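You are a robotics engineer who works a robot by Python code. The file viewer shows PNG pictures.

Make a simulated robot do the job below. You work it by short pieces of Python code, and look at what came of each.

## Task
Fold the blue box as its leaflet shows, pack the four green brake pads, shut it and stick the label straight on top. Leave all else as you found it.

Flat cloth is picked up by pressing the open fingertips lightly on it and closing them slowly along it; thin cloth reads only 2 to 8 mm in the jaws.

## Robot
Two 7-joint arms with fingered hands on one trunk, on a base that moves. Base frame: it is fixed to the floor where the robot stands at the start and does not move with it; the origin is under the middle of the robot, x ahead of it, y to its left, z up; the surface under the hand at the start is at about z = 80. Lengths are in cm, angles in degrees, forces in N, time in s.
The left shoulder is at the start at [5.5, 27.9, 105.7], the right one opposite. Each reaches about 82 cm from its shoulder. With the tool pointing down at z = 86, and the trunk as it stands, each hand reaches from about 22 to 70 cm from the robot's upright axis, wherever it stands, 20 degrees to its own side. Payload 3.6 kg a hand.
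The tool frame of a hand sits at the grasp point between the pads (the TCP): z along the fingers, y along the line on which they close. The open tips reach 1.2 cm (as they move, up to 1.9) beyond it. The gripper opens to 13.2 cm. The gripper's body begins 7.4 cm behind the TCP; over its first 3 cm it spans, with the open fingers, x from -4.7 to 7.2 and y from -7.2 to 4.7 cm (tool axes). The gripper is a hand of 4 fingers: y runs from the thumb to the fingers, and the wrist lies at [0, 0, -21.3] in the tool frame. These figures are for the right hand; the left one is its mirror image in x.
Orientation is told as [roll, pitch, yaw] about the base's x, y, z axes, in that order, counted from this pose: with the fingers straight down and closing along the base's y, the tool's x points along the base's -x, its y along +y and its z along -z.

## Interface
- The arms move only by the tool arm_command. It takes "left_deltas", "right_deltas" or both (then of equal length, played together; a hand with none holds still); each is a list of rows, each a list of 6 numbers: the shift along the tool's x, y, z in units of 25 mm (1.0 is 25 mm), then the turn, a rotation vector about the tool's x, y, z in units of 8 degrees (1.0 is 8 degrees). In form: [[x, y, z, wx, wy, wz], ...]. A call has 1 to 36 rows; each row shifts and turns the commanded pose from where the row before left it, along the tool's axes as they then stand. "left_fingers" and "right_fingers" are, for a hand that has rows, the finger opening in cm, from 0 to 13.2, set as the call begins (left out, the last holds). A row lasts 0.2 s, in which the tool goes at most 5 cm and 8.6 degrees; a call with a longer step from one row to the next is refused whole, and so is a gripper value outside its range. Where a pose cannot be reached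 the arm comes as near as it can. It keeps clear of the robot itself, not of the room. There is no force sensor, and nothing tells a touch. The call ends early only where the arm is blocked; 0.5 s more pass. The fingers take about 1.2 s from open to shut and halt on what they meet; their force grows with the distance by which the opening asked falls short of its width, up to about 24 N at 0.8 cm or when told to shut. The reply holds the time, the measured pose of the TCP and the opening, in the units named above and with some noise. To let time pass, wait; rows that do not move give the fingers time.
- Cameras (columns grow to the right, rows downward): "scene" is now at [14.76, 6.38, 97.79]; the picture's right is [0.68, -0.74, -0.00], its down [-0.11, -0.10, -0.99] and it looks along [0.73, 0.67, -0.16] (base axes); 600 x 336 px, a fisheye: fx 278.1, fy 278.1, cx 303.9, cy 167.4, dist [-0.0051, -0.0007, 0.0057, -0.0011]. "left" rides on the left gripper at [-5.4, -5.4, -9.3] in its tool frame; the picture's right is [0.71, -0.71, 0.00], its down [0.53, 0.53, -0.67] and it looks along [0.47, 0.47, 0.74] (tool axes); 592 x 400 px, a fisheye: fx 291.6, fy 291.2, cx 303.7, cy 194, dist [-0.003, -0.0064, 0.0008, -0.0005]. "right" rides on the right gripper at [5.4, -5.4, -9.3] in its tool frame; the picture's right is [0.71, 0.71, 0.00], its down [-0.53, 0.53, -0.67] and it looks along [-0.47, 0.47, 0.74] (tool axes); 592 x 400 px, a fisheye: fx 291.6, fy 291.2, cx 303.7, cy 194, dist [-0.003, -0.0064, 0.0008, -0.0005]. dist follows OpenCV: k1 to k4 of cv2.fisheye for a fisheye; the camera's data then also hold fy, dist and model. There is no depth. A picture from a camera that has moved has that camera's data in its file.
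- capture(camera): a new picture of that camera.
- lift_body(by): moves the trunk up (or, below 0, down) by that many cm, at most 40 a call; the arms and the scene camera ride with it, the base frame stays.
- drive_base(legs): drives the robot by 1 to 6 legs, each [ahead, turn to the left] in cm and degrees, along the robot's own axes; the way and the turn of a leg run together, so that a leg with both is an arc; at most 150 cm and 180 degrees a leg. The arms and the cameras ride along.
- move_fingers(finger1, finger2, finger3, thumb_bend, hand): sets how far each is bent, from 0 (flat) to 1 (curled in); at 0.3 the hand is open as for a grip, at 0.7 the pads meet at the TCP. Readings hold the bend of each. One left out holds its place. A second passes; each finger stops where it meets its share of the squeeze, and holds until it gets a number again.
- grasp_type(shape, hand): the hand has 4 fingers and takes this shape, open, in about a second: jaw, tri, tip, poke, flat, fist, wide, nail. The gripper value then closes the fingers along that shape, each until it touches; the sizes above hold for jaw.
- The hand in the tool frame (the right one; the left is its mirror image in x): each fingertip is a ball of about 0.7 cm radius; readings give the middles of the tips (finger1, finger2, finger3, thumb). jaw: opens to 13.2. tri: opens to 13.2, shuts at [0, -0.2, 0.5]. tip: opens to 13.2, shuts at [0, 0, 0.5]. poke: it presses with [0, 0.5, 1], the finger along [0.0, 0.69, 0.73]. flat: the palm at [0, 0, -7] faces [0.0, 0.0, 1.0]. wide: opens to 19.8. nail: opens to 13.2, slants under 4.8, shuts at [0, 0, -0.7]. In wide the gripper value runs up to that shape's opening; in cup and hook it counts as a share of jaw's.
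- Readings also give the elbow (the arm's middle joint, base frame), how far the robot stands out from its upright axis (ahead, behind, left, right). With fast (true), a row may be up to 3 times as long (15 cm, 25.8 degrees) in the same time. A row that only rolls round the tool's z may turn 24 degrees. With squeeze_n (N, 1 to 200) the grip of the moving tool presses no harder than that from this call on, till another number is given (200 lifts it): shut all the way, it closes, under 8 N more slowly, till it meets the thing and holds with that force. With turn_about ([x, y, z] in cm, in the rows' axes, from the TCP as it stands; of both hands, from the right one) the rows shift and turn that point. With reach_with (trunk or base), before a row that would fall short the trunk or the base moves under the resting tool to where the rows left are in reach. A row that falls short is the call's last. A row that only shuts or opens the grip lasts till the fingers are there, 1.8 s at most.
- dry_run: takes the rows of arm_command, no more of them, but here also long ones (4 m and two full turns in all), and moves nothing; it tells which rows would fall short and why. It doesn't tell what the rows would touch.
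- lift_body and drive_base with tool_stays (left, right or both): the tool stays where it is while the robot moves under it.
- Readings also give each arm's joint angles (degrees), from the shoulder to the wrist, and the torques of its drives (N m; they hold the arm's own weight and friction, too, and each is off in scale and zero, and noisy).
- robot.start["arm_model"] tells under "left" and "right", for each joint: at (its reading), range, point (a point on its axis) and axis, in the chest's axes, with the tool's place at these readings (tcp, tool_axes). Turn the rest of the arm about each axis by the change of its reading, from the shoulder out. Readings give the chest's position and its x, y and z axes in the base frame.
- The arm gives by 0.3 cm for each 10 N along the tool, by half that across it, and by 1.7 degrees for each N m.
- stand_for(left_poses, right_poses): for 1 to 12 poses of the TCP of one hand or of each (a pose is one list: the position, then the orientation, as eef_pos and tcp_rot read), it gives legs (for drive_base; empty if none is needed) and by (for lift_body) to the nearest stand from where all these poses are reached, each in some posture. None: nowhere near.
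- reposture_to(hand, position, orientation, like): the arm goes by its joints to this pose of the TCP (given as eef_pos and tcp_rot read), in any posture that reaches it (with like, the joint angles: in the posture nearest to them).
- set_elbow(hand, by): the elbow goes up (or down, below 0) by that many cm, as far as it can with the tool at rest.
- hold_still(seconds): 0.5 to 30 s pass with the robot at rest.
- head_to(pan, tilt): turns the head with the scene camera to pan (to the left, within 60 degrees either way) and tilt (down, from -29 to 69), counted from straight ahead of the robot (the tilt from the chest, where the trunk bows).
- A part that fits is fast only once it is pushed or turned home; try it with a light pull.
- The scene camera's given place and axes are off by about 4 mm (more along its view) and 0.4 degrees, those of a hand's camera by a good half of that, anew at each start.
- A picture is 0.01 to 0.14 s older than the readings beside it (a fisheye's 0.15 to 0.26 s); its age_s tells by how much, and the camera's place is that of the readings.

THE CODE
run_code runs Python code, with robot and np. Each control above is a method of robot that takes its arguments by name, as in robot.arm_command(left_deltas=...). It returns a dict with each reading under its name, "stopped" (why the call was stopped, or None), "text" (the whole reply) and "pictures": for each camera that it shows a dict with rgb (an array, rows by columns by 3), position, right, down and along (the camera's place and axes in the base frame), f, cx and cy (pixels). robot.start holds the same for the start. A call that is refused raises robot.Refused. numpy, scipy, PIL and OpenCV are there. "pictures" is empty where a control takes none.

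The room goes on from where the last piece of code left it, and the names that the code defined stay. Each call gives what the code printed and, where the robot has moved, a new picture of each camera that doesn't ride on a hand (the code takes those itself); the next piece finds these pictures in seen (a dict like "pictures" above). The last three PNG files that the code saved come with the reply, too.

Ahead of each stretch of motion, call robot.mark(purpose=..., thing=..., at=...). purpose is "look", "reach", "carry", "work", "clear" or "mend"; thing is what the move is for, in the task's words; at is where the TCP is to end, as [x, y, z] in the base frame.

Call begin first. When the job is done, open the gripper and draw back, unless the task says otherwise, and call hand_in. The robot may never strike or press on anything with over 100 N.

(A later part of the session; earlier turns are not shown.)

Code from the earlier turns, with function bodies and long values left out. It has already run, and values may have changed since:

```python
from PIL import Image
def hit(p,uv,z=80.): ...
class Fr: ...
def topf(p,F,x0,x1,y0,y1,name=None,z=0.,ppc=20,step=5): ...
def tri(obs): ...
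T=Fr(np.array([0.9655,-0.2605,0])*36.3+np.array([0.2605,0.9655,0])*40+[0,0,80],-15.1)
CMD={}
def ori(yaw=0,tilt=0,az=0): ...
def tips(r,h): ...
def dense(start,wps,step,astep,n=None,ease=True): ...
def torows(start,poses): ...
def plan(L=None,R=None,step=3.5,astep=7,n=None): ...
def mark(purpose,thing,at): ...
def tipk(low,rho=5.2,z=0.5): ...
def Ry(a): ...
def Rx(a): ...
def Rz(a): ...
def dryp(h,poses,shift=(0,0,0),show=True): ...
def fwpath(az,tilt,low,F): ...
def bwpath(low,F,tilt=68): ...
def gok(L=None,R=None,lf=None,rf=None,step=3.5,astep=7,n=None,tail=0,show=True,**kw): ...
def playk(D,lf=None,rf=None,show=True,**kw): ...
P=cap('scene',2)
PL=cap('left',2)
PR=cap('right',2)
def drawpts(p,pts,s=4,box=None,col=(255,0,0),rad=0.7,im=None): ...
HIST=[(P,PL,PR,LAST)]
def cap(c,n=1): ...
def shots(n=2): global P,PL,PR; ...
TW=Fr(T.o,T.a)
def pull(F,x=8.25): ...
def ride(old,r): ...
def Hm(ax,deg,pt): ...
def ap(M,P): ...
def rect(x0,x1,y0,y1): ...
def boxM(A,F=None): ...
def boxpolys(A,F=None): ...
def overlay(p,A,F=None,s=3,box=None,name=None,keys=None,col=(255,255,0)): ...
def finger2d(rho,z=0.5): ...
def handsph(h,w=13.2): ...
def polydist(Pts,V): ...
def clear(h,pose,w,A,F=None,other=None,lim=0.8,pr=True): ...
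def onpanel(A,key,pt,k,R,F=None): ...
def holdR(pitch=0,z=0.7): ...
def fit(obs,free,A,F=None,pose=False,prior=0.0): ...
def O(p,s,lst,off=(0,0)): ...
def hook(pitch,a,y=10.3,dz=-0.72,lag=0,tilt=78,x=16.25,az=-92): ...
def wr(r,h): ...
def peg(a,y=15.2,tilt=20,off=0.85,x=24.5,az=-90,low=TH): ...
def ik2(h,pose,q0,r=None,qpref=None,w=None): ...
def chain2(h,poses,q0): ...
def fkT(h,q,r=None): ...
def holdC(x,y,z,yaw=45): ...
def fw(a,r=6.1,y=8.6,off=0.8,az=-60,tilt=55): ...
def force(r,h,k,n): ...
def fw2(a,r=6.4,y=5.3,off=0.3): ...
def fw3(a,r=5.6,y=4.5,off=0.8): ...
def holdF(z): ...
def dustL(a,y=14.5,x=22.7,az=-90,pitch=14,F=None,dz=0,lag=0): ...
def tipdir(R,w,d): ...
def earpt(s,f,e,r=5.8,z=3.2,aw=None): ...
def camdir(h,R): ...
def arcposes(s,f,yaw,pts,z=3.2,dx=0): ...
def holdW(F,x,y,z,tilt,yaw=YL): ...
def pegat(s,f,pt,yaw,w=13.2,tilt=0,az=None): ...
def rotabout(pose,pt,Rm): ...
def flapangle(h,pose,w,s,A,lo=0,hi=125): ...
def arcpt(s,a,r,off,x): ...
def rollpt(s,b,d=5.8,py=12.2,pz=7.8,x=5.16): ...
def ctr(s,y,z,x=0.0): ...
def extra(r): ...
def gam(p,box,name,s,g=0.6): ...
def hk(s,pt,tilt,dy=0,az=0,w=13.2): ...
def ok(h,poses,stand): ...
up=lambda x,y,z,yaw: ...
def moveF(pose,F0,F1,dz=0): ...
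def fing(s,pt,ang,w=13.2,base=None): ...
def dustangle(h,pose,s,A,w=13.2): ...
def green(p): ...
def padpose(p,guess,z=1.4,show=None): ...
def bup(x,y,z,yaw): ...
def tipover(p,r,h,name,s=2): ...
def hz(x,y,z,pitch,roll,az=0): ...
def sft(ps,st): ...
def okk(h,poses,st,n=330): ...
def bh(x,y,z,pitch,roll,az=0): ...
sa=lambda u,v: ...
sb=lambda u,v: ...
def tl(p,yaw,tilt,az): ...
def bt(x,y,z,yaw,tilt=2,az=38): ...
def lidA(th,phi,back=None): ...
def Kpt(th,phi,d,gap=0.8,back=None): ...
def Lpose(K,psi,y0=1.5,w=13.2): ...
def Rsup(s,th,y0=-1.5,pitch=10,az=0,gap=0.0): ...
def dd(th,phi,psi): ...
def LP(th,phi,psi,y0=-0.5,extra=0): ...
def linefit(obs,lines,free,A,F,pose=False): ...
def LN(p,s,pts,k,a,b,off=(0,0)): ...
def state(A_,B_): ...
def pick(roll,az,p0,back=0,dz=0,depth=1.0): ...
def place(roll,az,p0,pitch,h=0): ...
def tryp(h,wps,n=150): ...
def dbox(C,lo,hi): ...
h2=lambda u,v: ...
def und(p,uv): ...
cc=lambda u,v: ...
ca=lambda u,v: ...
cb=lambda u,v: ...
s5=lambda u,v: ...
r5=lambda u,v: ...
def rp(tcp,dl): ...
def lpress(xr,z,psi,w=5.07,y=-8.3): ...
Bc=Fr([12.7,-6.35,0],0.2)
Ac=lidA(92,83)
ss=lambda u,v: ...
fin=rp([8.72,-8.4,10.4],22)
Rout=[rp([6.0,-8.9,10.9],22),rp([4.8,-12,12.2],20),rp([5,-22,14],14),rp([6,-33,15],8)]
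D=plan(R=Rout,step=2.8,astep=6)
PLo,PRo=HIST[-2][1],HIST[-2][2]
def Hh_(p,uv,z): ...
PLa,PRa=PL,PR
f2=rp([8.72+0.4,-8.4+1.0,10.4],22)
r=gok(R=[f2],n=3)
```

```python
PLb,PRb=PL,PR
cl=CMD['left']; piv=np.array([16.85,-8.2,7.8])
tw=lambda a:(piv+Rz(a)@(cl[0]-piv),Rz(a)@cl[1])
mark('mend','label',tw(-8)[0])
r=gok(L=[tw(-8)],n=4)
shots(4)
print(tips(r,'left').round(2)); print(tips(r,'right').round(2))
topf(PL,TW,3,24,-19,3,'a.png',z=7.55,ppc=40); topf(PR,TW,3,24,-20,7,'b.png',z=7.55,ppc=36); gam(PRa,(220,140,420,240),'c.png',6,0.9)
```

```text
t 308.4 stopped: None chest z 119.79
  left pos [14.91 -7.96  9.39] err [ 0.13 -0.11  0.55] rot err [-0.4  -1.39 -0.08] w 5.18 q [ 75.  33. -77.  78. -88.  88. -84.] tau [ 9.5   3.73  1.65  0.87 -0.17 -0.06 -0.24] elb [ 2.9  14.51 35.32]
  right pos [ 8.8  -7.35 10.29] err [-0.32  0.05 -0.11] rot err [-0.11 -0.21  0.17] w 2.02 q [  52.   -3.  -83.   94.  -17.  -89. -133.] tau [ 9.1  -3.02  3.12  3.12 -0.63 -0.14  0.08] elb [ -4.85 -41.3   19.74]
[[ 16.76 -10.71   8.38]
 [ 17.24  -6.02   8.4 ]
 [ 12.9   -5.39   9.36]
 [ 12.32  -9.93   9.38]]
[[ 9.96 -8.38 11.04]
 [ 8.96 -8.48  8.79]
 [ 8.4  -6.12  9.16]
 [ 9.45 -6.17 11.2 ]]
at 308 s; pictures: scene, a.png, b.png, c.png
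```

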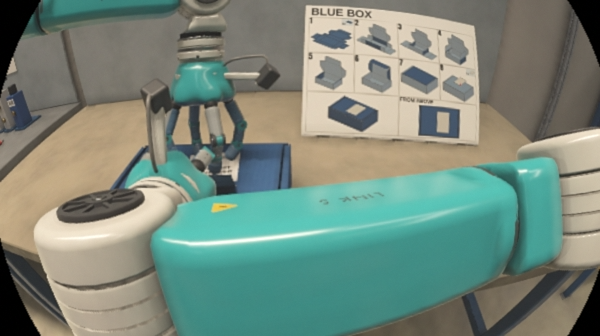

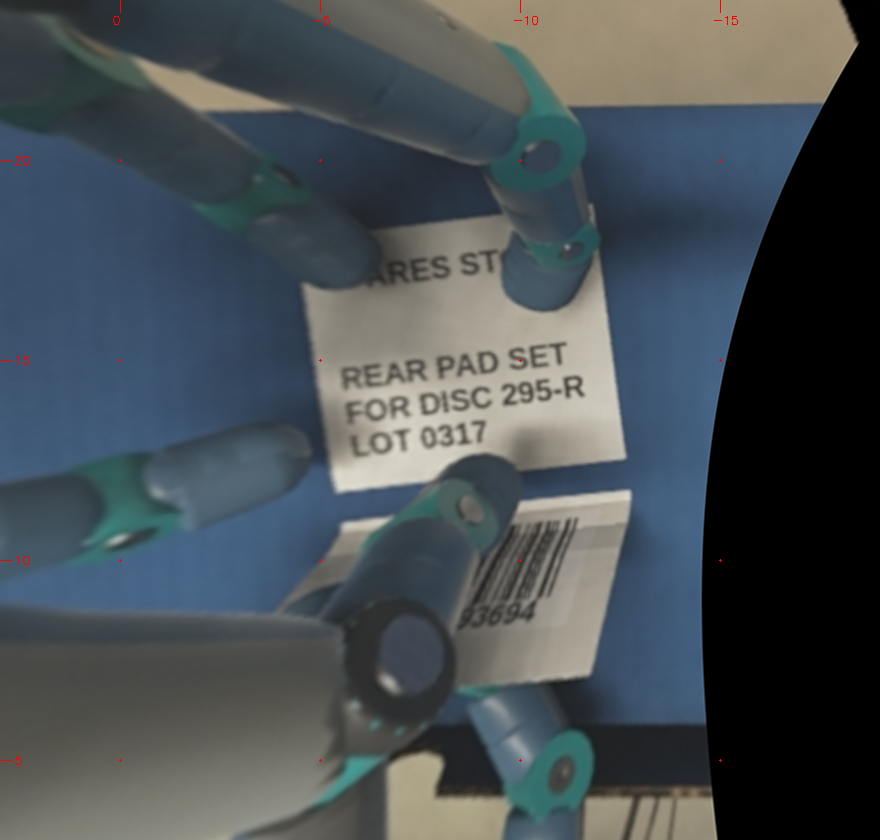

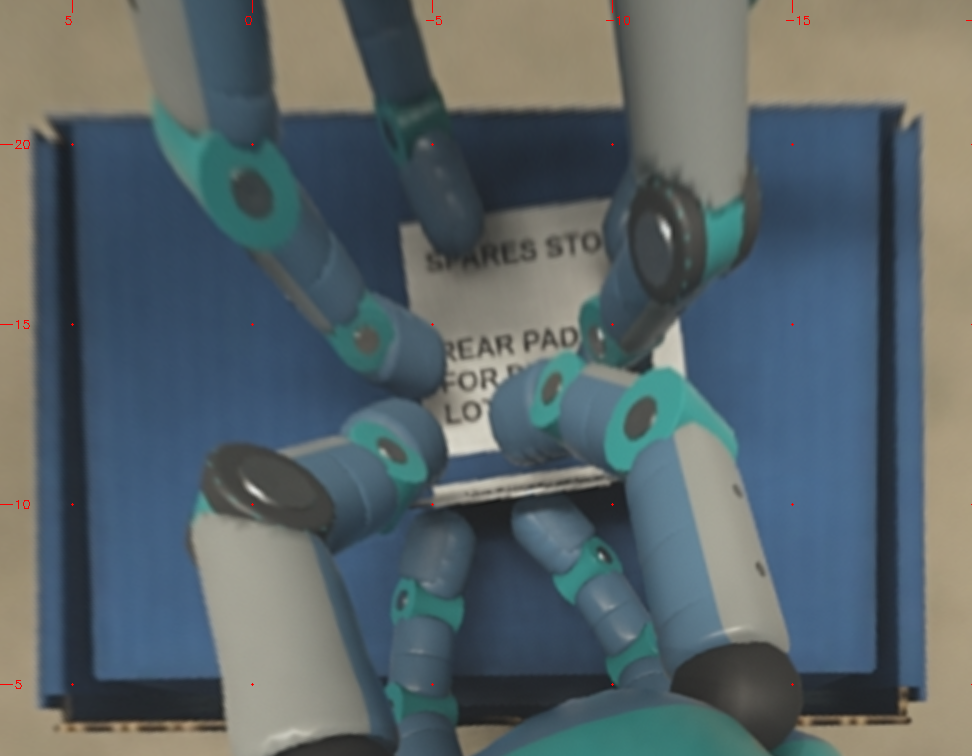

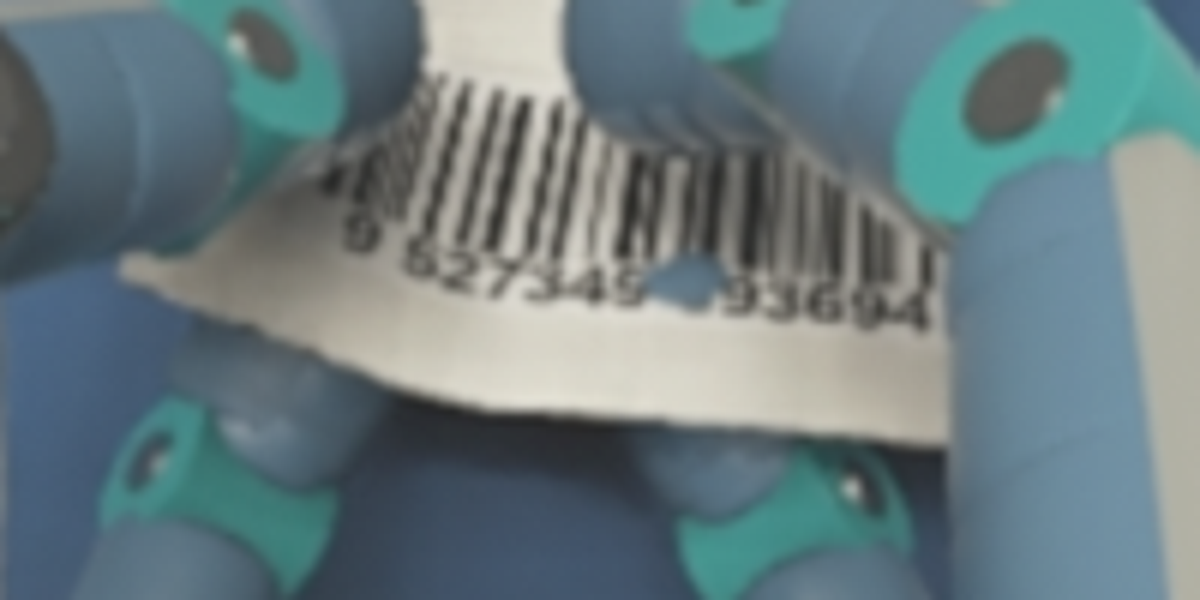

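```python
cl=CMD['left']
Lhold=(np.array([16.5,1.5,8.35]),ori(-45,2,0))
Lw=[(cl[0]+[0.4,0.2,2.0],cl[1]),(np.array([16.3,-0.5,10.8]),ori(-45,0,0)),(Lhold[0]+[0,0,1.3],Lhold[1]),Lhold]
D=plan(L=Lw,step=1.4,astep=5)
for pl in D['left']: clear('left',pl,5.07,Ac,Bc,other=('right',CMD['right'],2.0),lim=0.1)
mark('mend','label',Lhold[0])
r=playk(D)
shots(5)
print(tips(r,'left').round(2)); print(tips(r,'right').round(2))
gam(PL,(0,0,592,400),'a.png',2,0.9); gam(PR,(0,0,592,400),'b.png',2,0.9); gam(P,(170,130,280,210),'c.png',9,0.9)
```

```text
OTHER f1mid/thmid:0.0
   OTHER f1mid/thmid:-0.2
   OTHER f1dist/thmid:0.1
   OTHER f1dist/thmid:0.5
   OTHER thdist/thmid:1.2
   OTHER thdist/thmid:1.5
   OTHER thmid/thmid:2.0
   OTHER thmid/thprox:2.4
   
   lid/f1dist:-0.3 lid/f2dist:-0.3 lid/f3dist:-0.3 lid/thdist:-0.3
t 310.8 stopped: None chest z 119.81
  left pos [16.53  1.43  8.93] err [ 0.03 -0.07  0.58] rot err [-0.07 -0.47 -0.17] w 5.14 q [  70.   52.  -76.   96. -101.   77.  -76.] tau [10.23  3.39  2.43  0.62  0.15 -0.23 -0.17] elb [-1.4  24.13 36.46]
  right pos [ 8.81 -7.37 10.31] err [-0.31  0.03 -0.09] rot err [-0.11 -0.21  0.17] w 2.02 q [  52.   -3.  -83.   94.  -17.  -89. -133.] tau [ 8.54 -3.41  3.04  2.72 -0.62 -0.03  0.14] elb [ -4.85 -41.3   19.74]
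[[18.78 -0.9   8.56]
 [18.76  3.68  8.5 ]
 [14.27  3.7   8.3 ]
 [14.32 -0.87  8.32]]
[[ 9.97 -8.4  11.06]
 [ 8.96 -8.5   8.81]
 [ 8.4  -6.14  9.18]
 [ 9.46 -6.19 11.22]]
at 311 s; pictures: scene, a.png, b.png, c.png
```

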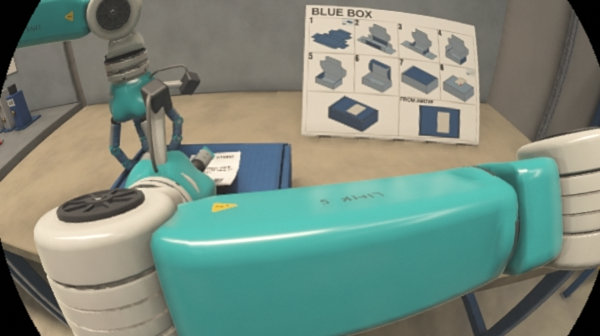

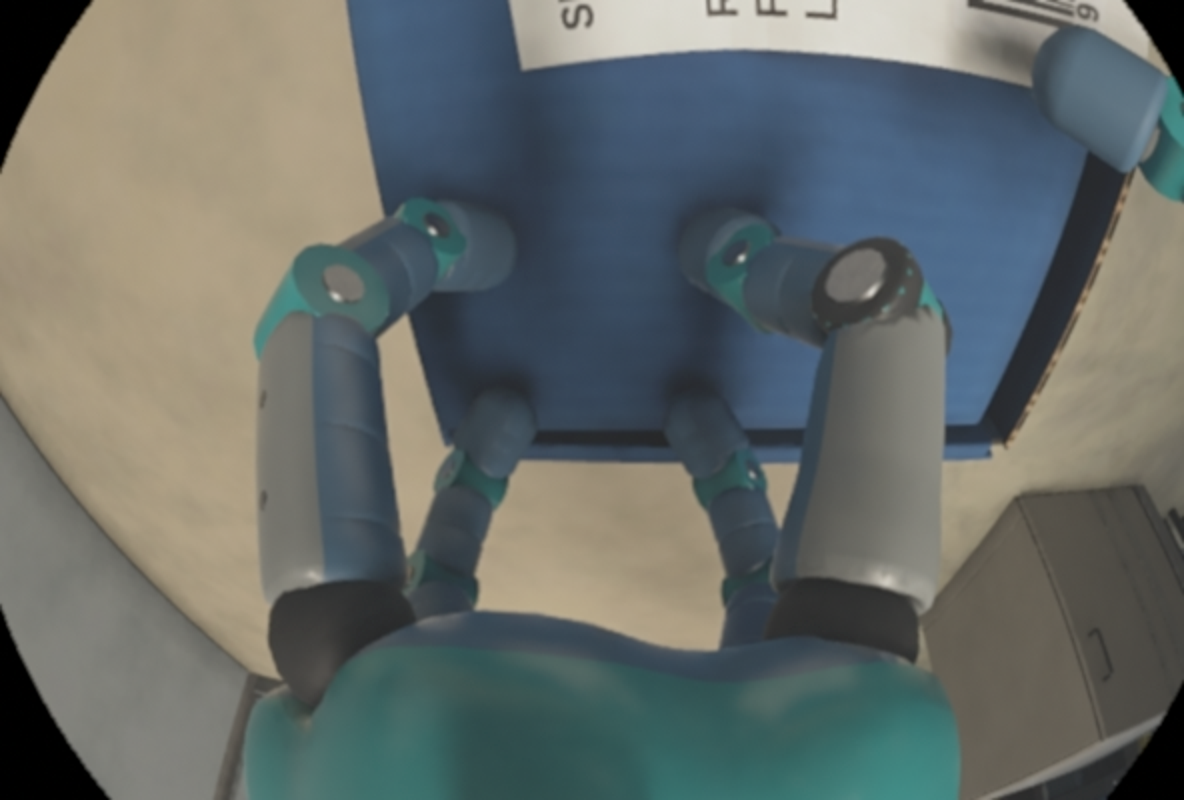

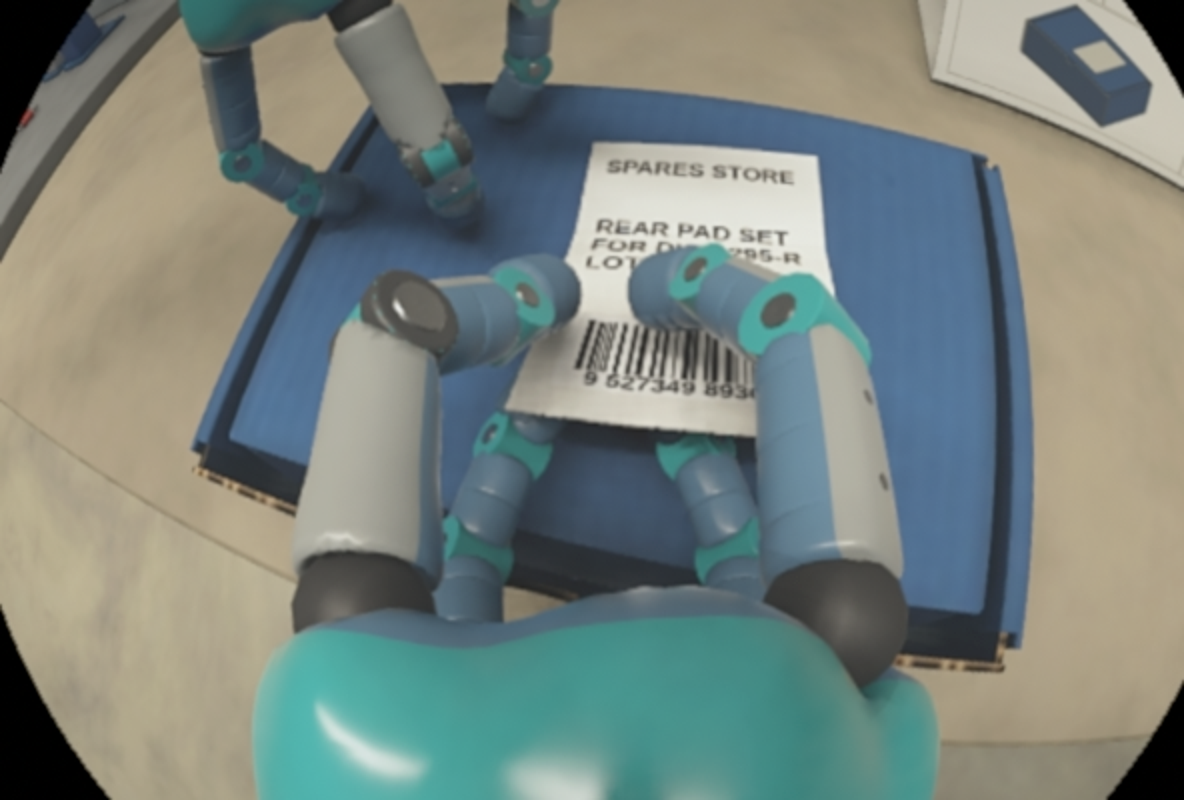

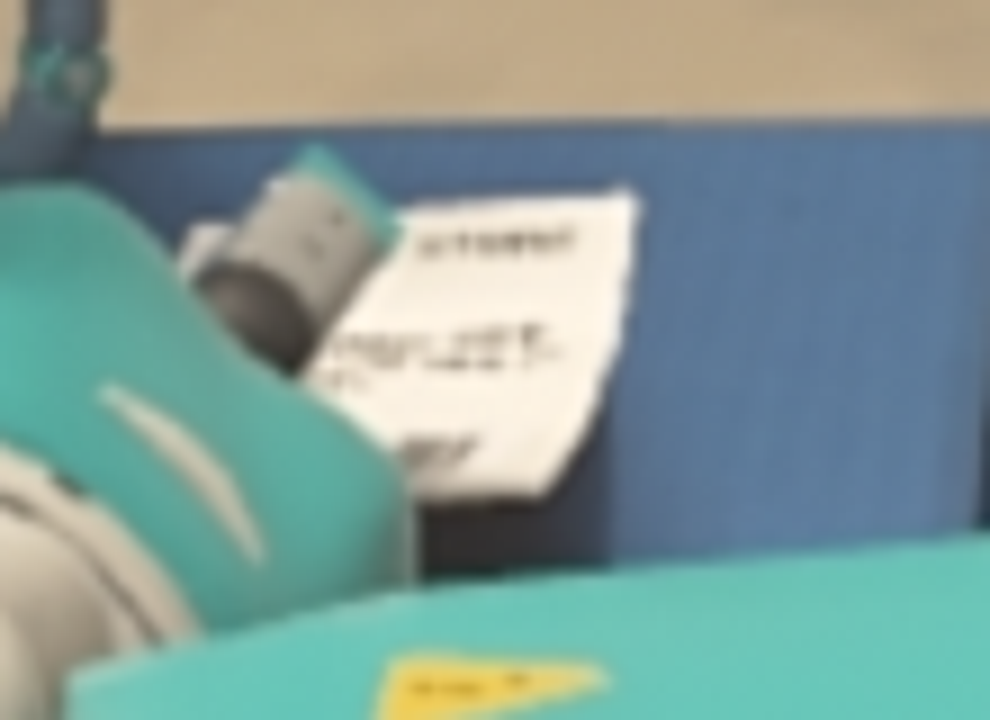

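```python
PRc,PLc,Pc=PR,PL,P
print('far edge',Hh_(PR,(592,142),7.55),Hh_(PR,(819,155),7.55))
print('lid',Hh_(PR,(975,155),7.6),Hh_(PR,(600,88),7.6),Hh_(PR,(229,436),7.1),Hh_(PR,(980,611),7.1))
sc=lambda u,v:np.array([170+u/9-.5,130+v/9-.5])
X,e=tri([(PR,h2(592,142)),(PL,h2(522,70))]); print('farL',T.l(X).round(2),e)
X,e=tri([(PR,h2(819,155)),(P,sc(638,193))]); print('farR',T.l(X).round(2),e)
# left edge profile from the two hand cameras
def edge_tri(pa,uva,pb,curve):
    best=None
    for i in range(len(curve)-1):
        for t in np.linspace(0,1,21):
            q=np.array(curve[i])*(1-t)+np.array(curve[i+1])*t; X,e=tri([(pa,h2(*uva)),(pb,h2(*q))])
            if best is None or sum(e)<best[0]: best=(sum(e),T.l(X).round(2))
    return best
cur=[(592,142),(582,200),(566,258),(535,340),(506,410)]
for uv in ((620,58),(720,50),(820,54),(920,64),(1025,86)): print(uv,edge_tri(PL,uv,PR,cur))
topf(PR,TW,3,24,-20,7,'b.png',z=7.55,ppc=36); topf(PL,TW,3,24,-10,7,'a.png',z=7.55,ppc=40);
```

```text
far edge [17.82 -4.07] [ 18.84 -11.62]
lid [ 20.92 -17.65] [20.78 -3.57] [5.21 4.83] [  5.41 -17.58]
farL [18.34 -4.02  7.06] [2.2, 3.8]
farR [ 19.18 -11.7    7.35] [1.3, 0.6]
(620, 58) (2.0, array([16.48, -4.64,  8.87]))
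(720, 50) (0.1, array([15.04, -4.98,  9.57]))
(820, 54) (0.0, array([13.3 , -4.99,  8.79]))
(920, 64) (0.0, array([11.64, -5.17,  9.09]))
(1025, 86) (0.0, array([ 9.86, -5.34,  9.66]))
at 311 s; pictures: b.png, a.png
```

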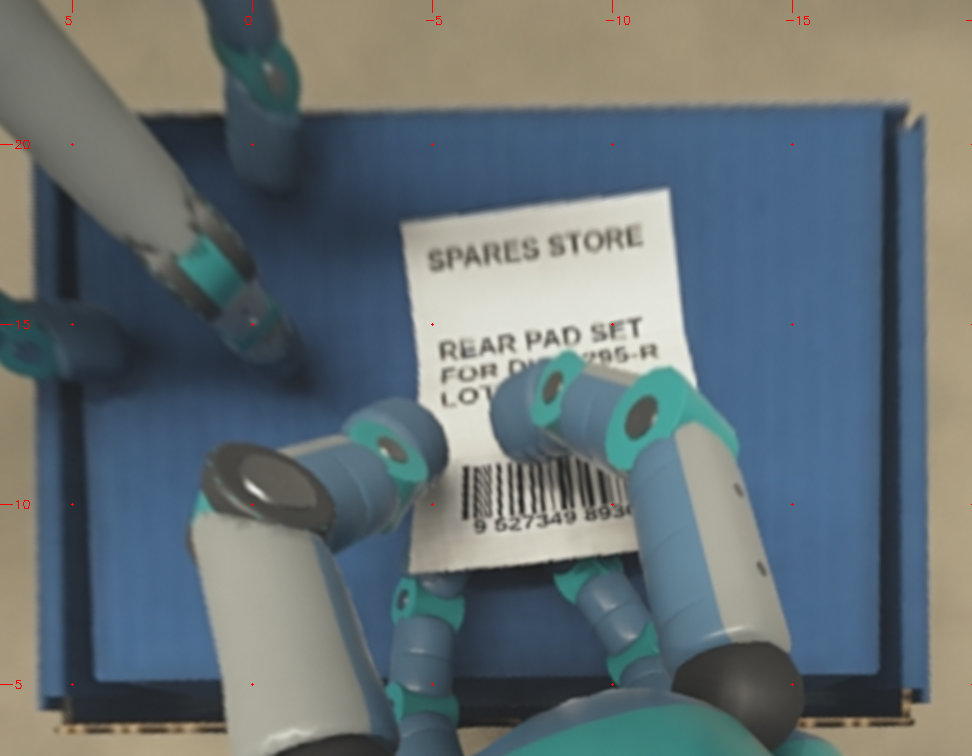

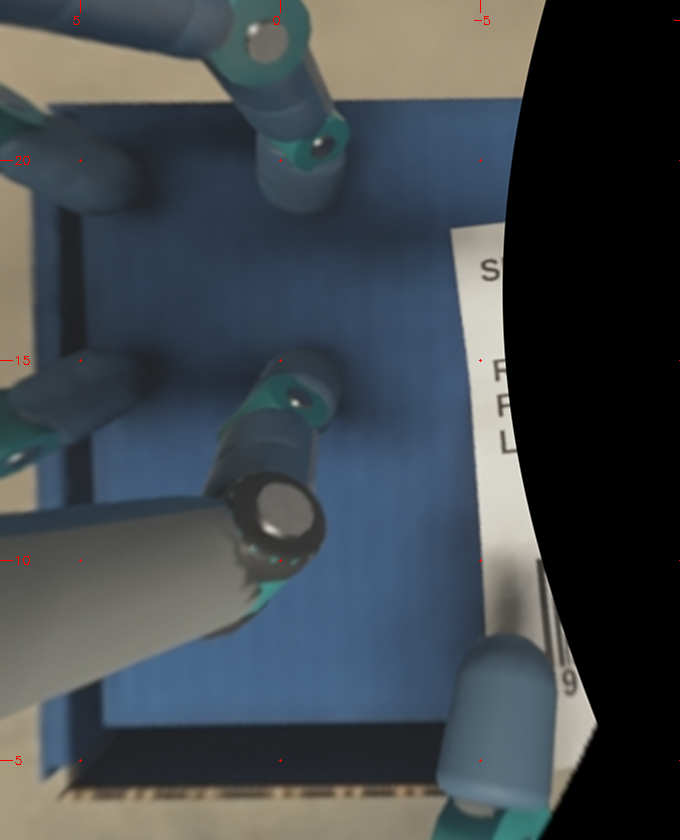

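```python
g=rp([9.05,-8.6,10.35],22)
mark('mend','label',g[0])
r=gok(R=[g],n=2)
r=gok(R=[g],rf=0,n=1)
shots(3); PRd=PR
print(tips(r,'right').round(2))
w=[rp([9.55,-8.55,11.8],22),rp([9.85,-8.5,12.8],22)]
for p in w: clear('right',p,0.4,Ac,Bc,other=('left',CMD['left'],5.07),lim=0.5)
mark('mend','label',w[-1][0])
r=gok(R=w,step=0.6)
shots(4)
print(tips(r,'right').round(2))
gam(PRd,(100,30,500,280),'a.png',2,0.9); gam(PR,(0,0,592,400),'b.png',2,0.9); gam(P,(170,110,280,210),'c.png',9,0.9)
```

```text
t 311.6 stopped: None chest z 119.79
  left pos [16.53  1.42  8.96] err [ 0.03 -0.08  0.61] rot err [-0.14 -0.26 -0.18] w 4.95 q [  70.   51.  -76.   96. -100.   77.  -76.] tau [ 9.53  4.36  2.51  0.62  0.04 -0.4  -0.13] elb [-1.4  24.13 36.46]
  right pos [ 8.84 -8.6  10.28] err [-0.21  0.   -0.07] rot err [-0.11 -0.21  0.17] w 2.02 q [  51.   -0.  -83.   96.  -17.  -89. -133.] tau [ 8.81 -2.96  3.39  2.64 -0.63 -0.06  0.13] elb [ -4.43 -42.85  19.43]
t 312.9 stopped: None chest z 119.79
  left pos [16.53  1.42  8.95] err [ 0.03 -0.08  0.6 ] rot err [-0.07 -0.19 -0.18] w 5.01 q [  70.   51.  -76.   96. -100.   77.  -76.] tau [10.42  3.53  2.23  0.78 -0.12 -0.31 -0.07] elb [-1.22 24.06 36.84]
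  right pos [ 8.89 -8.6  10.26] err [-0.16 -0.   -0.09] rot err [-0.11 -0.21  0.17] w 0.01 q [  51.   -0.  -83.   96.  -17.  -89. -133.] tau [ 9.04 -3.1   2.58  2.82 -0.52  0.13  0.1 ] elb [ -4.43 -42.85  19.43]
[[ 9.68 -8.91 10.37]
 [ 9.28 -8.87  9.61]
 [ 9.   -8.07  9.77]
 [ 9.46 -8.14 10.44]]
   
   
t 314.2 stopped: None chest z 119.79
  left pos [16.52  1.44  8.96] err [ 0.02 -0.06  0.61] rot err [ 0.07 -0.19 -0.08] w 4.97 q [  70.   51.  -77.   96. -100.   77.  -76.] tau [ 9.66  4.26  2.56  1.04 -0.07 -0.64 -0.11] elb [-1.22 24.06 36.84]
  right pos [ 9.58 -8.49 12.78] err [-0.27  0.01 -0.02] rot err [-0.11 -0.21  0.27] w 0.01 q [  54.    0.  -81.   98.  -14.  -91. -136.] tau [ 9.05 -2.18  3.42  2.14 -0.55 -0.11  0.11] elb [ -3.57 -42.61  20.73]
[[10.38 -8.8  12.89]
 [ 9.97 -8.75 12.13]
 [ 9.69 -7.96 12.29]
 [10.16 -8.02 12.96]]
at 314 s; pictures: scene, a.png, b.png, c.png
```

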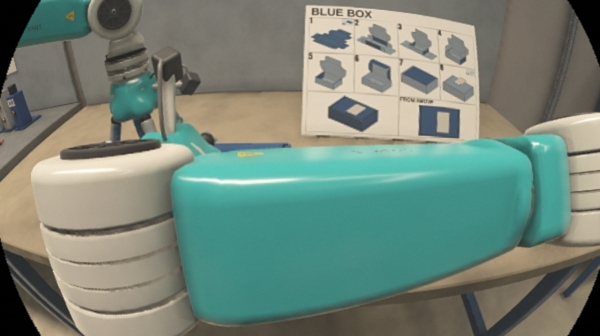

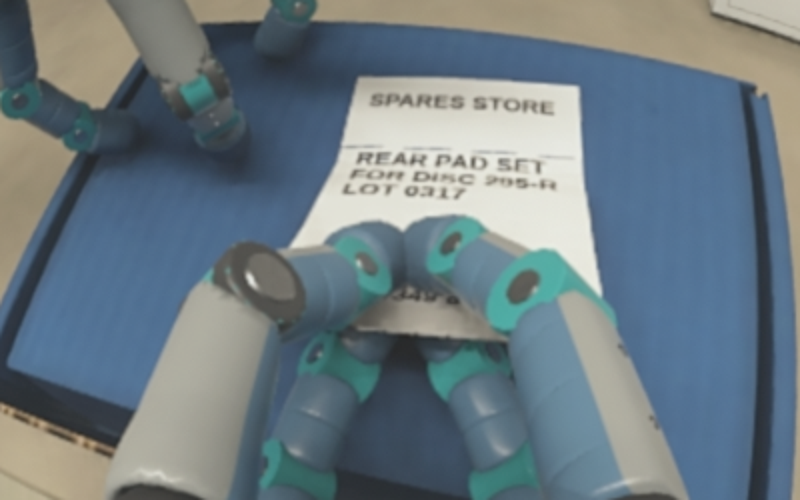

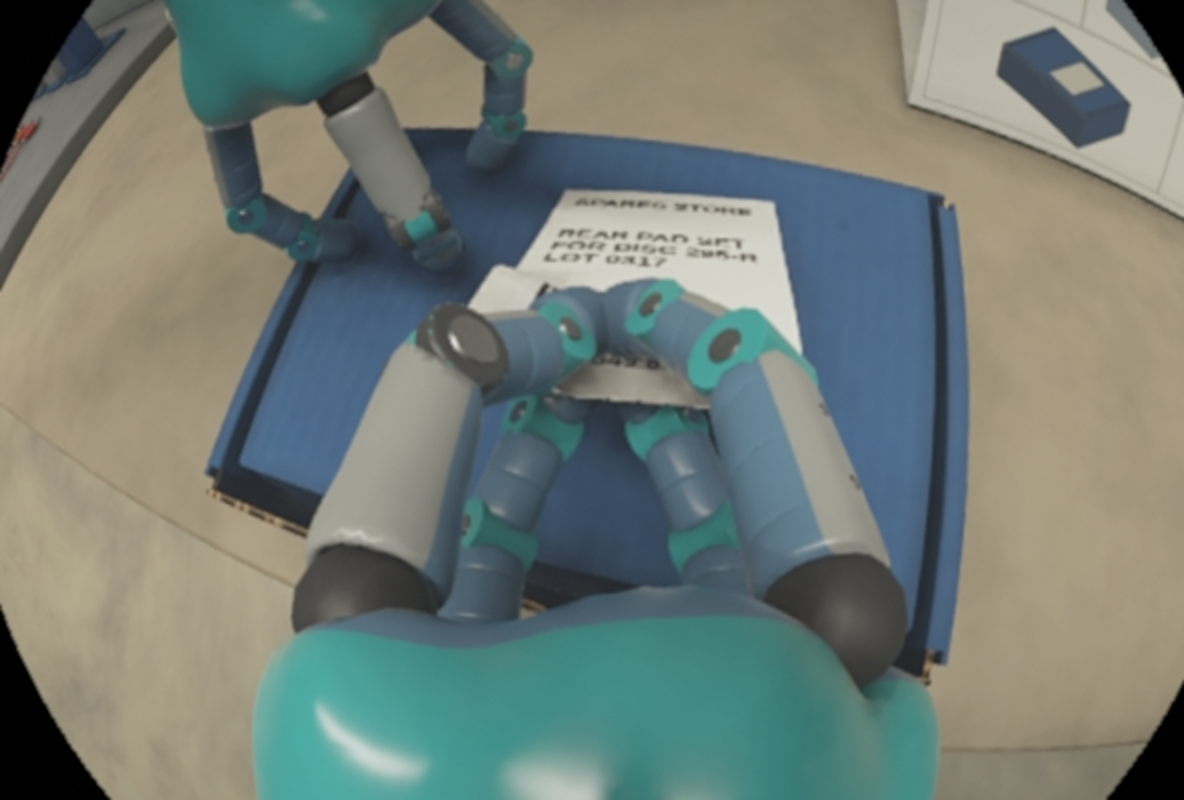

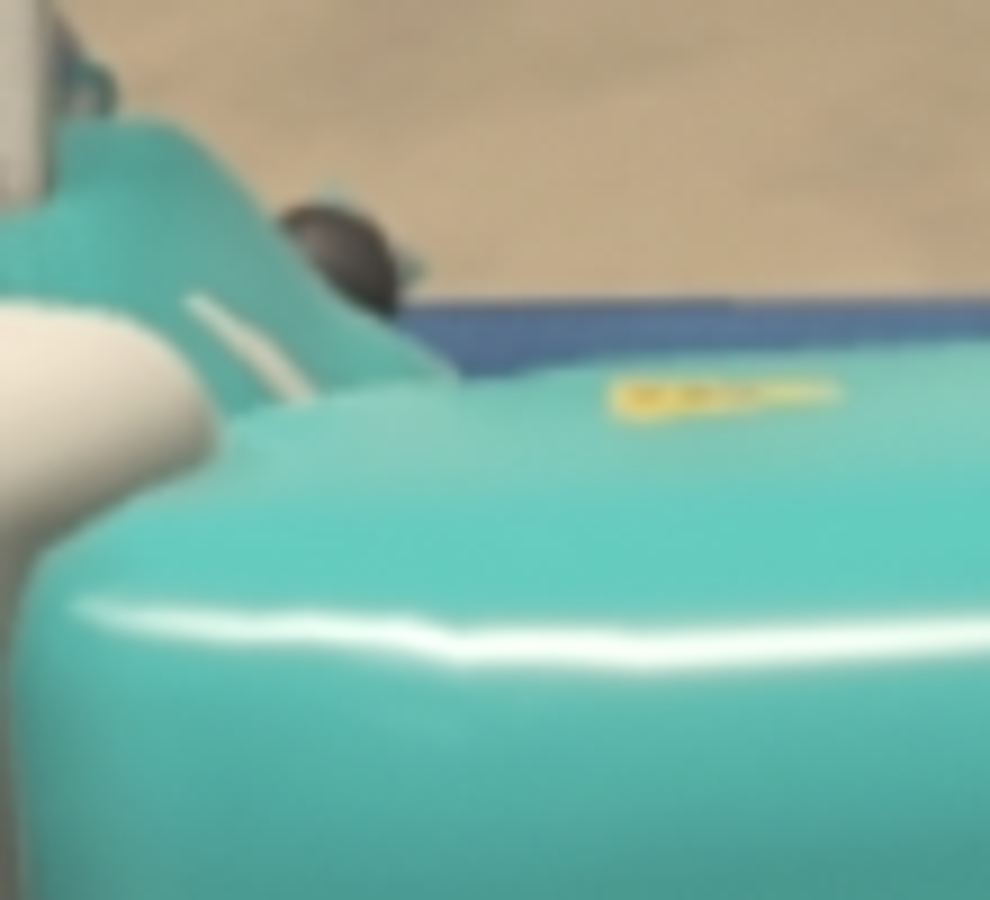

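```python
PRe=cap('right',8); PLe=cap('left',8)
gam(PRe,(220,85,410,215),'b.png',6,1.3); gam(PLe,(150,0,592,200),'a.png',3,1.2)
print('far edge',Hh_(PRe,(565,190),7.55),Hh_(PRe,(773,200),7.55))
```

```text
far edge [18.45 -4.03] [ 19.46 -11.61]
at 314 s; pictures: b.png, a.png
```

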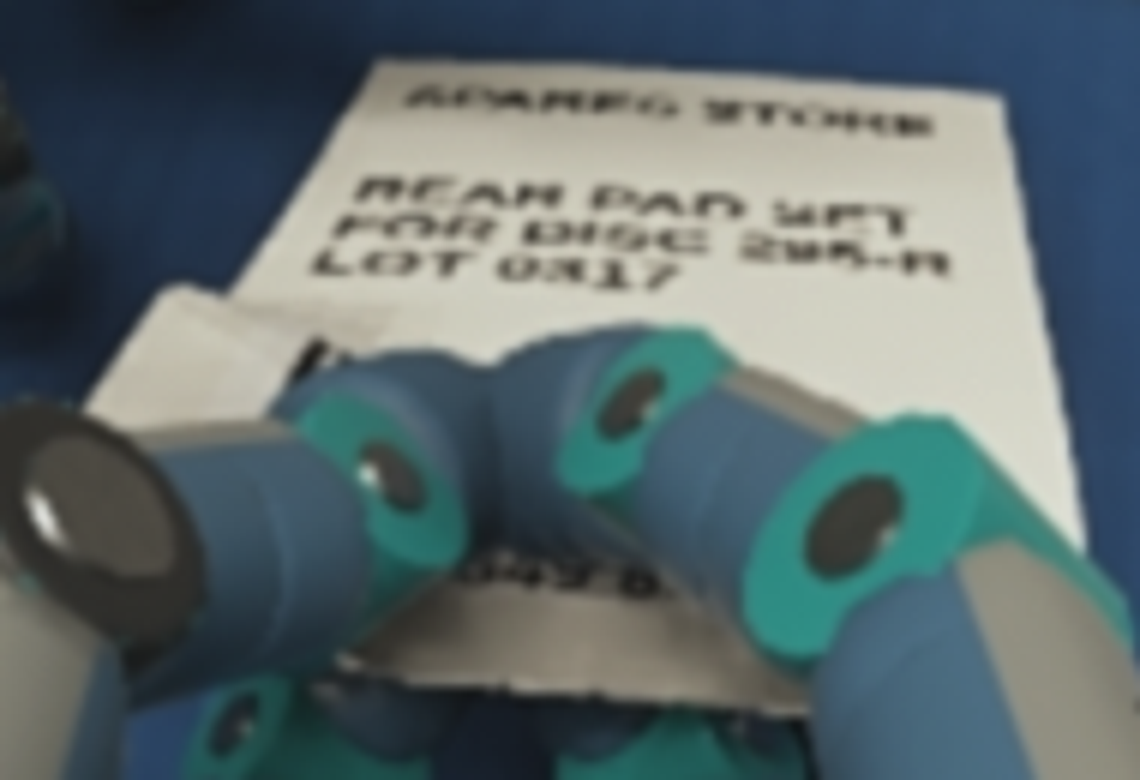

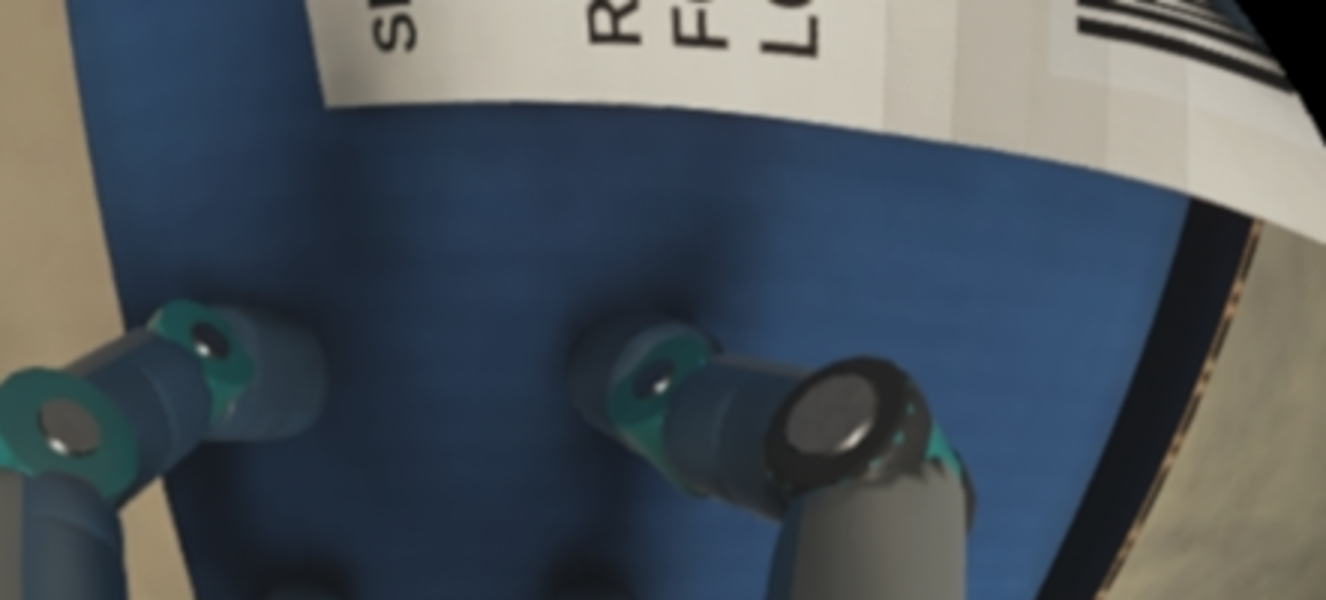

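```python
def sq(p,a=-6.9,dy=-0.42,c=np.array([18.75,-7.85,0])):
    return (c+Rz(a)@(p[0]-c)+[0,dy,0],Rz(a)@p[1])
hov=sq(rp([9.85,-8.5,13.0],22)); touch=sq(rp([9.8,-8.5,12.15],22)); mid=sq(rp([9.4,-8.55,11.2],22)); fin=sq(rp([9.05,-8.6,10.35],22))
print(hov[0],fin[0])
Lh=lpress(18.4,13.8,-10,y=-8.2); Lp1=lpress(17.1,7.75,-14,y=-8.15)
cl=CMD['left']; Lw=[(cl[0]+[0,0,2.2],cl[1]),lpress(18.6,13.5,-6,y=-3),Lh]
D=plan(L=Lw,R=[hov],step=2.0,astep=4)
for pl,pr_ in zip(D['left'],D['right']): clear('right',pr_,0.0,Ac,Bc,other=('left',pl,5.07),lim=0.5)
clear('right',fin,0.0,Ac,Bc,other=('left',Lp1,5.07),lim=1.0)
out=[(fin[0]+[-1.2,0,0.1],fin[1]),(fin[0]+[-3.0,0,0.5],fin[1]),rp([4.8,-12,12.2],20),rp([5,-22,14],14)]
LL=D['left']+[Lh,Lh,Lp1]+[Lp1]*4; RR=D['right']+[touch,mid,fin]+out
print(len(D['left']),robot.dry_run(left_deltas=torows(CMD['left'],LL),right_deltas=torows(CMD['right'],RR))['text'][:330])
```

```text
[ 9.84 -7.85 13.  ] [ 9.03 -7.85 10.35]
   
   
   
   OTHER thmid/thdist:1.9
   OTHER thmid/f1dist:1.8
   OTHER thmid/f1mid:1.5
   OTHER thmid/f1mid:2.2
   lid/f2prox:0.9 tuck/f2prox:0.9 lid/f2mid:1.0 tuck/f2mid:1.0 OTHER f3mid/thdist:1.9
7 every row is in reach
left fingertips at the last pose, as now bent (base frame): [[59.3, 14.7, 87.8], [60.5, 19.0, 87.8], [56.3, 20.0, 88.9], [55.1, 15.8, 88.9]]
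right fingertips at the last pose, as now bent (base frame): [[45.0, 6.2, 94.2], [44.7, 6.3, 93.4], [44.6, 7.1, 93.4], [44.9, 7.0, 94.1]]
at 314 s; pictures: scene
```

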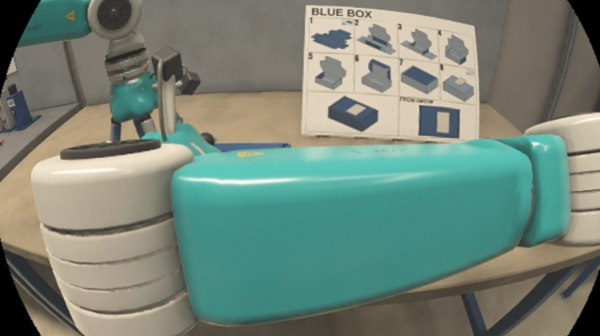

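```python
mark('mend','label',hov[0])
r=playk(D)
print([l for l in r['text'].split('\n') if 'short' in l])
shots(6)
gam(PL,(0,0,592,400),'a.png',2,0.9); gam(PR,(0,0,592,400),'b.png',2,0.9)
```

```text
t 316.2 stopped: None chest z 119.81
  left pos [16.11 -8.27 14.82] err [-0.12 -0.07  0.13] rot err [-0.11 -0.25 -0.17] w 4.91 q [ 79.  36. -74.  82. -86.  90. -75.] tau [16.42  5.47  4.59  0.91  0.15  0.12 -0.16] elb [ 2.95 15.31 38.5 ]
  right pos [ 9.65 -7.96 12.94] err [-0.19 -0.12 -0.06] rot err [-0.1  -0.27  0.13] w 0.01 q [  54.   -6.  -80.   92.  -16.  -96. -134.] tau [ 8.95 -2.91  3.01  2.81 -0.61 -0.02  0.09] elb [ -4.69 -39.39  20.54]
[]
at 316 s; pictures: scene, a.png, b.png
```

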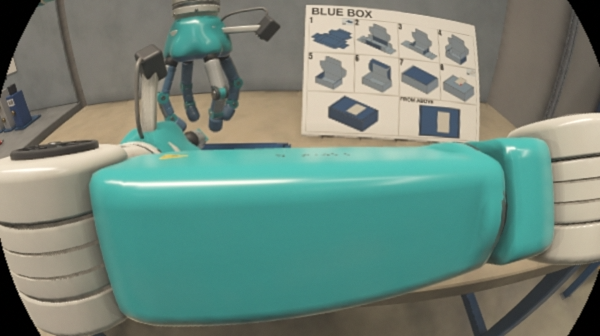

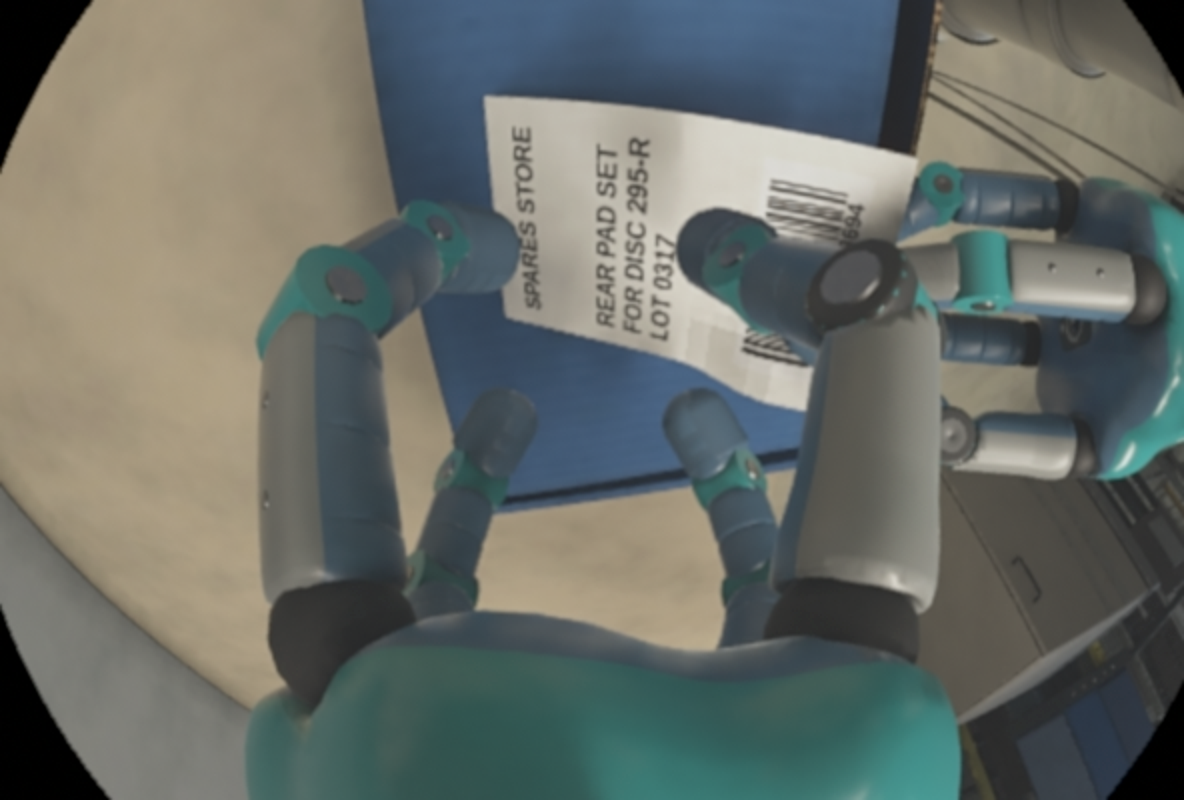

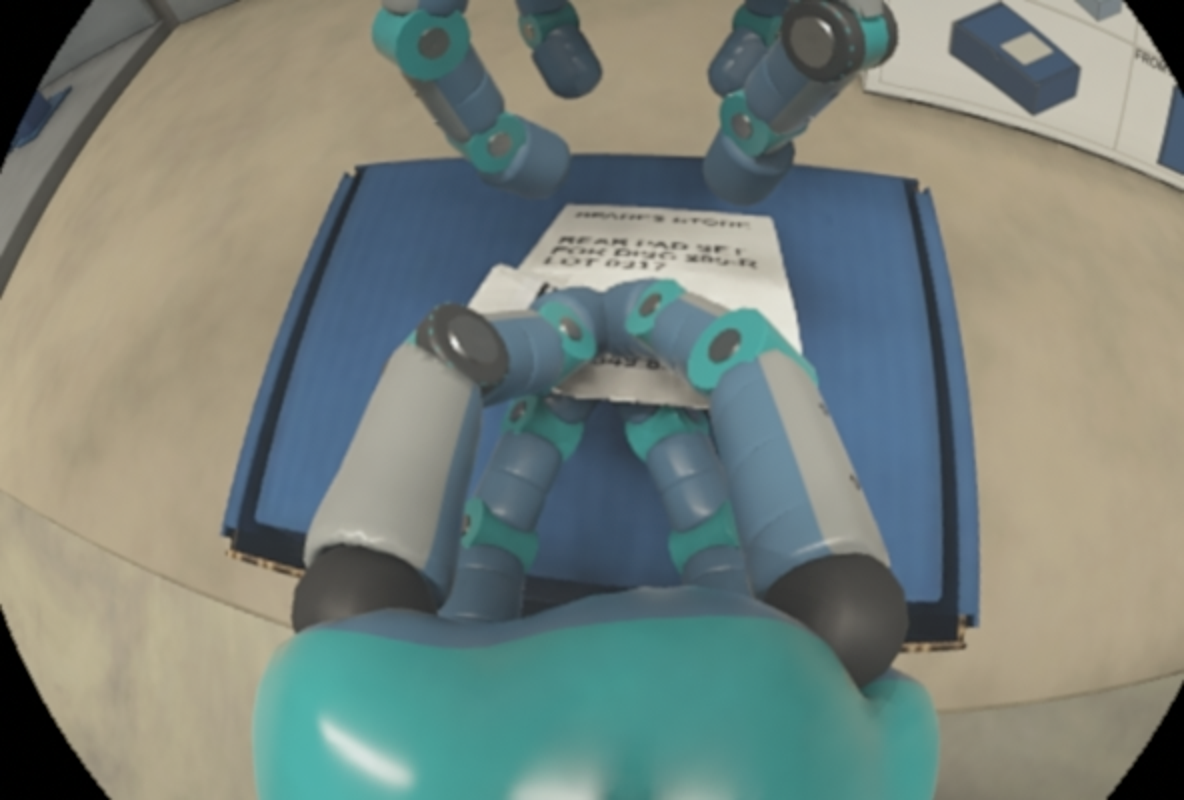

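```python
def ang(a,b): d=np.array(b)-np.array(a); return round(float(np.degrees(np.arctan2(-d[0],d[1]))),1)
for nm,a,b in (('farR',(484,95),(770,217)),('farL',(505,316),(568,204))):
    X,e=tri([(PL,h2(*a)),(PR,h2(*b))]); print(nm,T.l(X).round(2),e)
for z in (7.55,7.9):
    a,b=Hh_(PL,(484,95),z),Hh_(PL,(505,316),z); c,d=Hh_(PR,(770,217),z),Hh_(PR,(568,204),z); print(z,'L',a,b,ang(a,b),'R',c,d,ang(c,d))
a,b=Hh_(PL,(362,0),7.6),Hh_(PL,(453,430),7.6); c,d=Hh_(PL,(901,0),7.1),Hh_(PL,(877,148),7.1); print('lid L',a,b,ang(a,b),c,d,ang(c,d),Hh_(PL,(515,498),7.5),Hh_(PL,(795,449),7.1))
a,b,c,d=[Hh_(PR,uv,z) for uv,z in (((904,179),7.6),((367,166),7.6),((941,601),7.1),((254,523),7.1))]; print('lid R',a,b,ang(a,b),c,d,ang(c,d))
```

```text
farR [ 18.51 -12.18   7.4 ] [2.4, 1.9]
farL [18.57 -4.67  7.45] [1.0, 0.9]
7.55 L [ 18.45 -12.34] [18.54 -4.82] -0.7 R [ 18.47 -12.04] [18.54 -4.64] -0.5
7.9 L [ 18.43 -12.42] [18.52 -5.05] -0.7 R [ 18.17 -11.99] [18.24 -4.74] -0.6
lid L [ 21.48 -15.58] [21.22  0.22] 0.9 [  5.45 -15.82] [  5.46 -10.4 ] -0.1 [19.31  5.08] [5.6  4.82]
lid R [ 21.3  -17.69] [20.98  4.99] 0.8 [  5.55 -17.8 ] [5.27 4.83] 0.7
at 316 s; pictures: none, as the robot has not moved
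```

```python
c2=np.array([18.52,-8.43,0])
tr=lambda p:sq(p,1.2,0.05,c2)
R_=hov[1]
hov2=tr(hov); a1=tr((np.array([9.38,-7.85,12.0]),R_)); a2=tr((np.array([9.06,-7.85,11.1]),R_)); fin=tr((np.array([8.94,-7.85,10.35]),R_))
Lp1=lpress(16.9,7.65,-14,y=-8.3); Lm=lpress(17.2,10.6,-14,y=-8.3)
DR=[hov2]+dense(hov2,[a1,a2,fin],1,5,5)+[fin]*7
DL=dense(CMD['left'],[Lm],1,5,6)+dense(Lm,[Lp1],1,5,4)+[Lp1]*3
mark('work','label',fin[0])
r=playk({'left':DL,'right':DR})
shots(5)
print(tips(r,'left').round(2)); print(tips(r,'right').round(2)); print(r['right_bend'])
topf(PL,TW,3,24,-19,3,'a.png',z=7.5,ppc=40); topf(PR,TW,3,24,-20,7,'b.png',z=7.5,ppc=36);
```

```text
t 319.3 stopped: None chest z 119.7
  left pos [14.97 -8.33  9.48] err [ 0.17 -0.03  0.79] rot err [-0.2  -1.02 -0.03] w 4.92 q [ 75.  33. -76.  78. -88.  87. -77.] tau [ 9.92  3.31  1.55  1.05 -0.05 -0.25 -0.12] elb [ 2.81 14.43 35.34]
  right pos [ 8.81 -7.93 10.22] err [-0.12  0.07 -0.13] rot err [-0.13 -0.2   0.27] w 0.01 q [  51.   -5.  -83.   91.  -18.  -94. -131.] tau [ 8.63 -5.04  3.03  3.31 -0.61 -0.1   0.16] elb [ -5.33 -40.56  19.78]
[[ 16.99 -10.54   8.55]
 [ 16.96  -6.2    8.47]
 [ 12.7   -6.1    9.48]
 [ 12.77 -10.49   9.47]]
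[[ 9.57 -8.31 10.33]
 [ 9.17 -8.23  9.57]
 [ 8.97 -7.42  9.73]
 [ 9.43 -7.52 10.4 ]]
[0.7, 0.71, 0.71, 0.71]
at 319 s; pictures: scene, a.png, b.png
```

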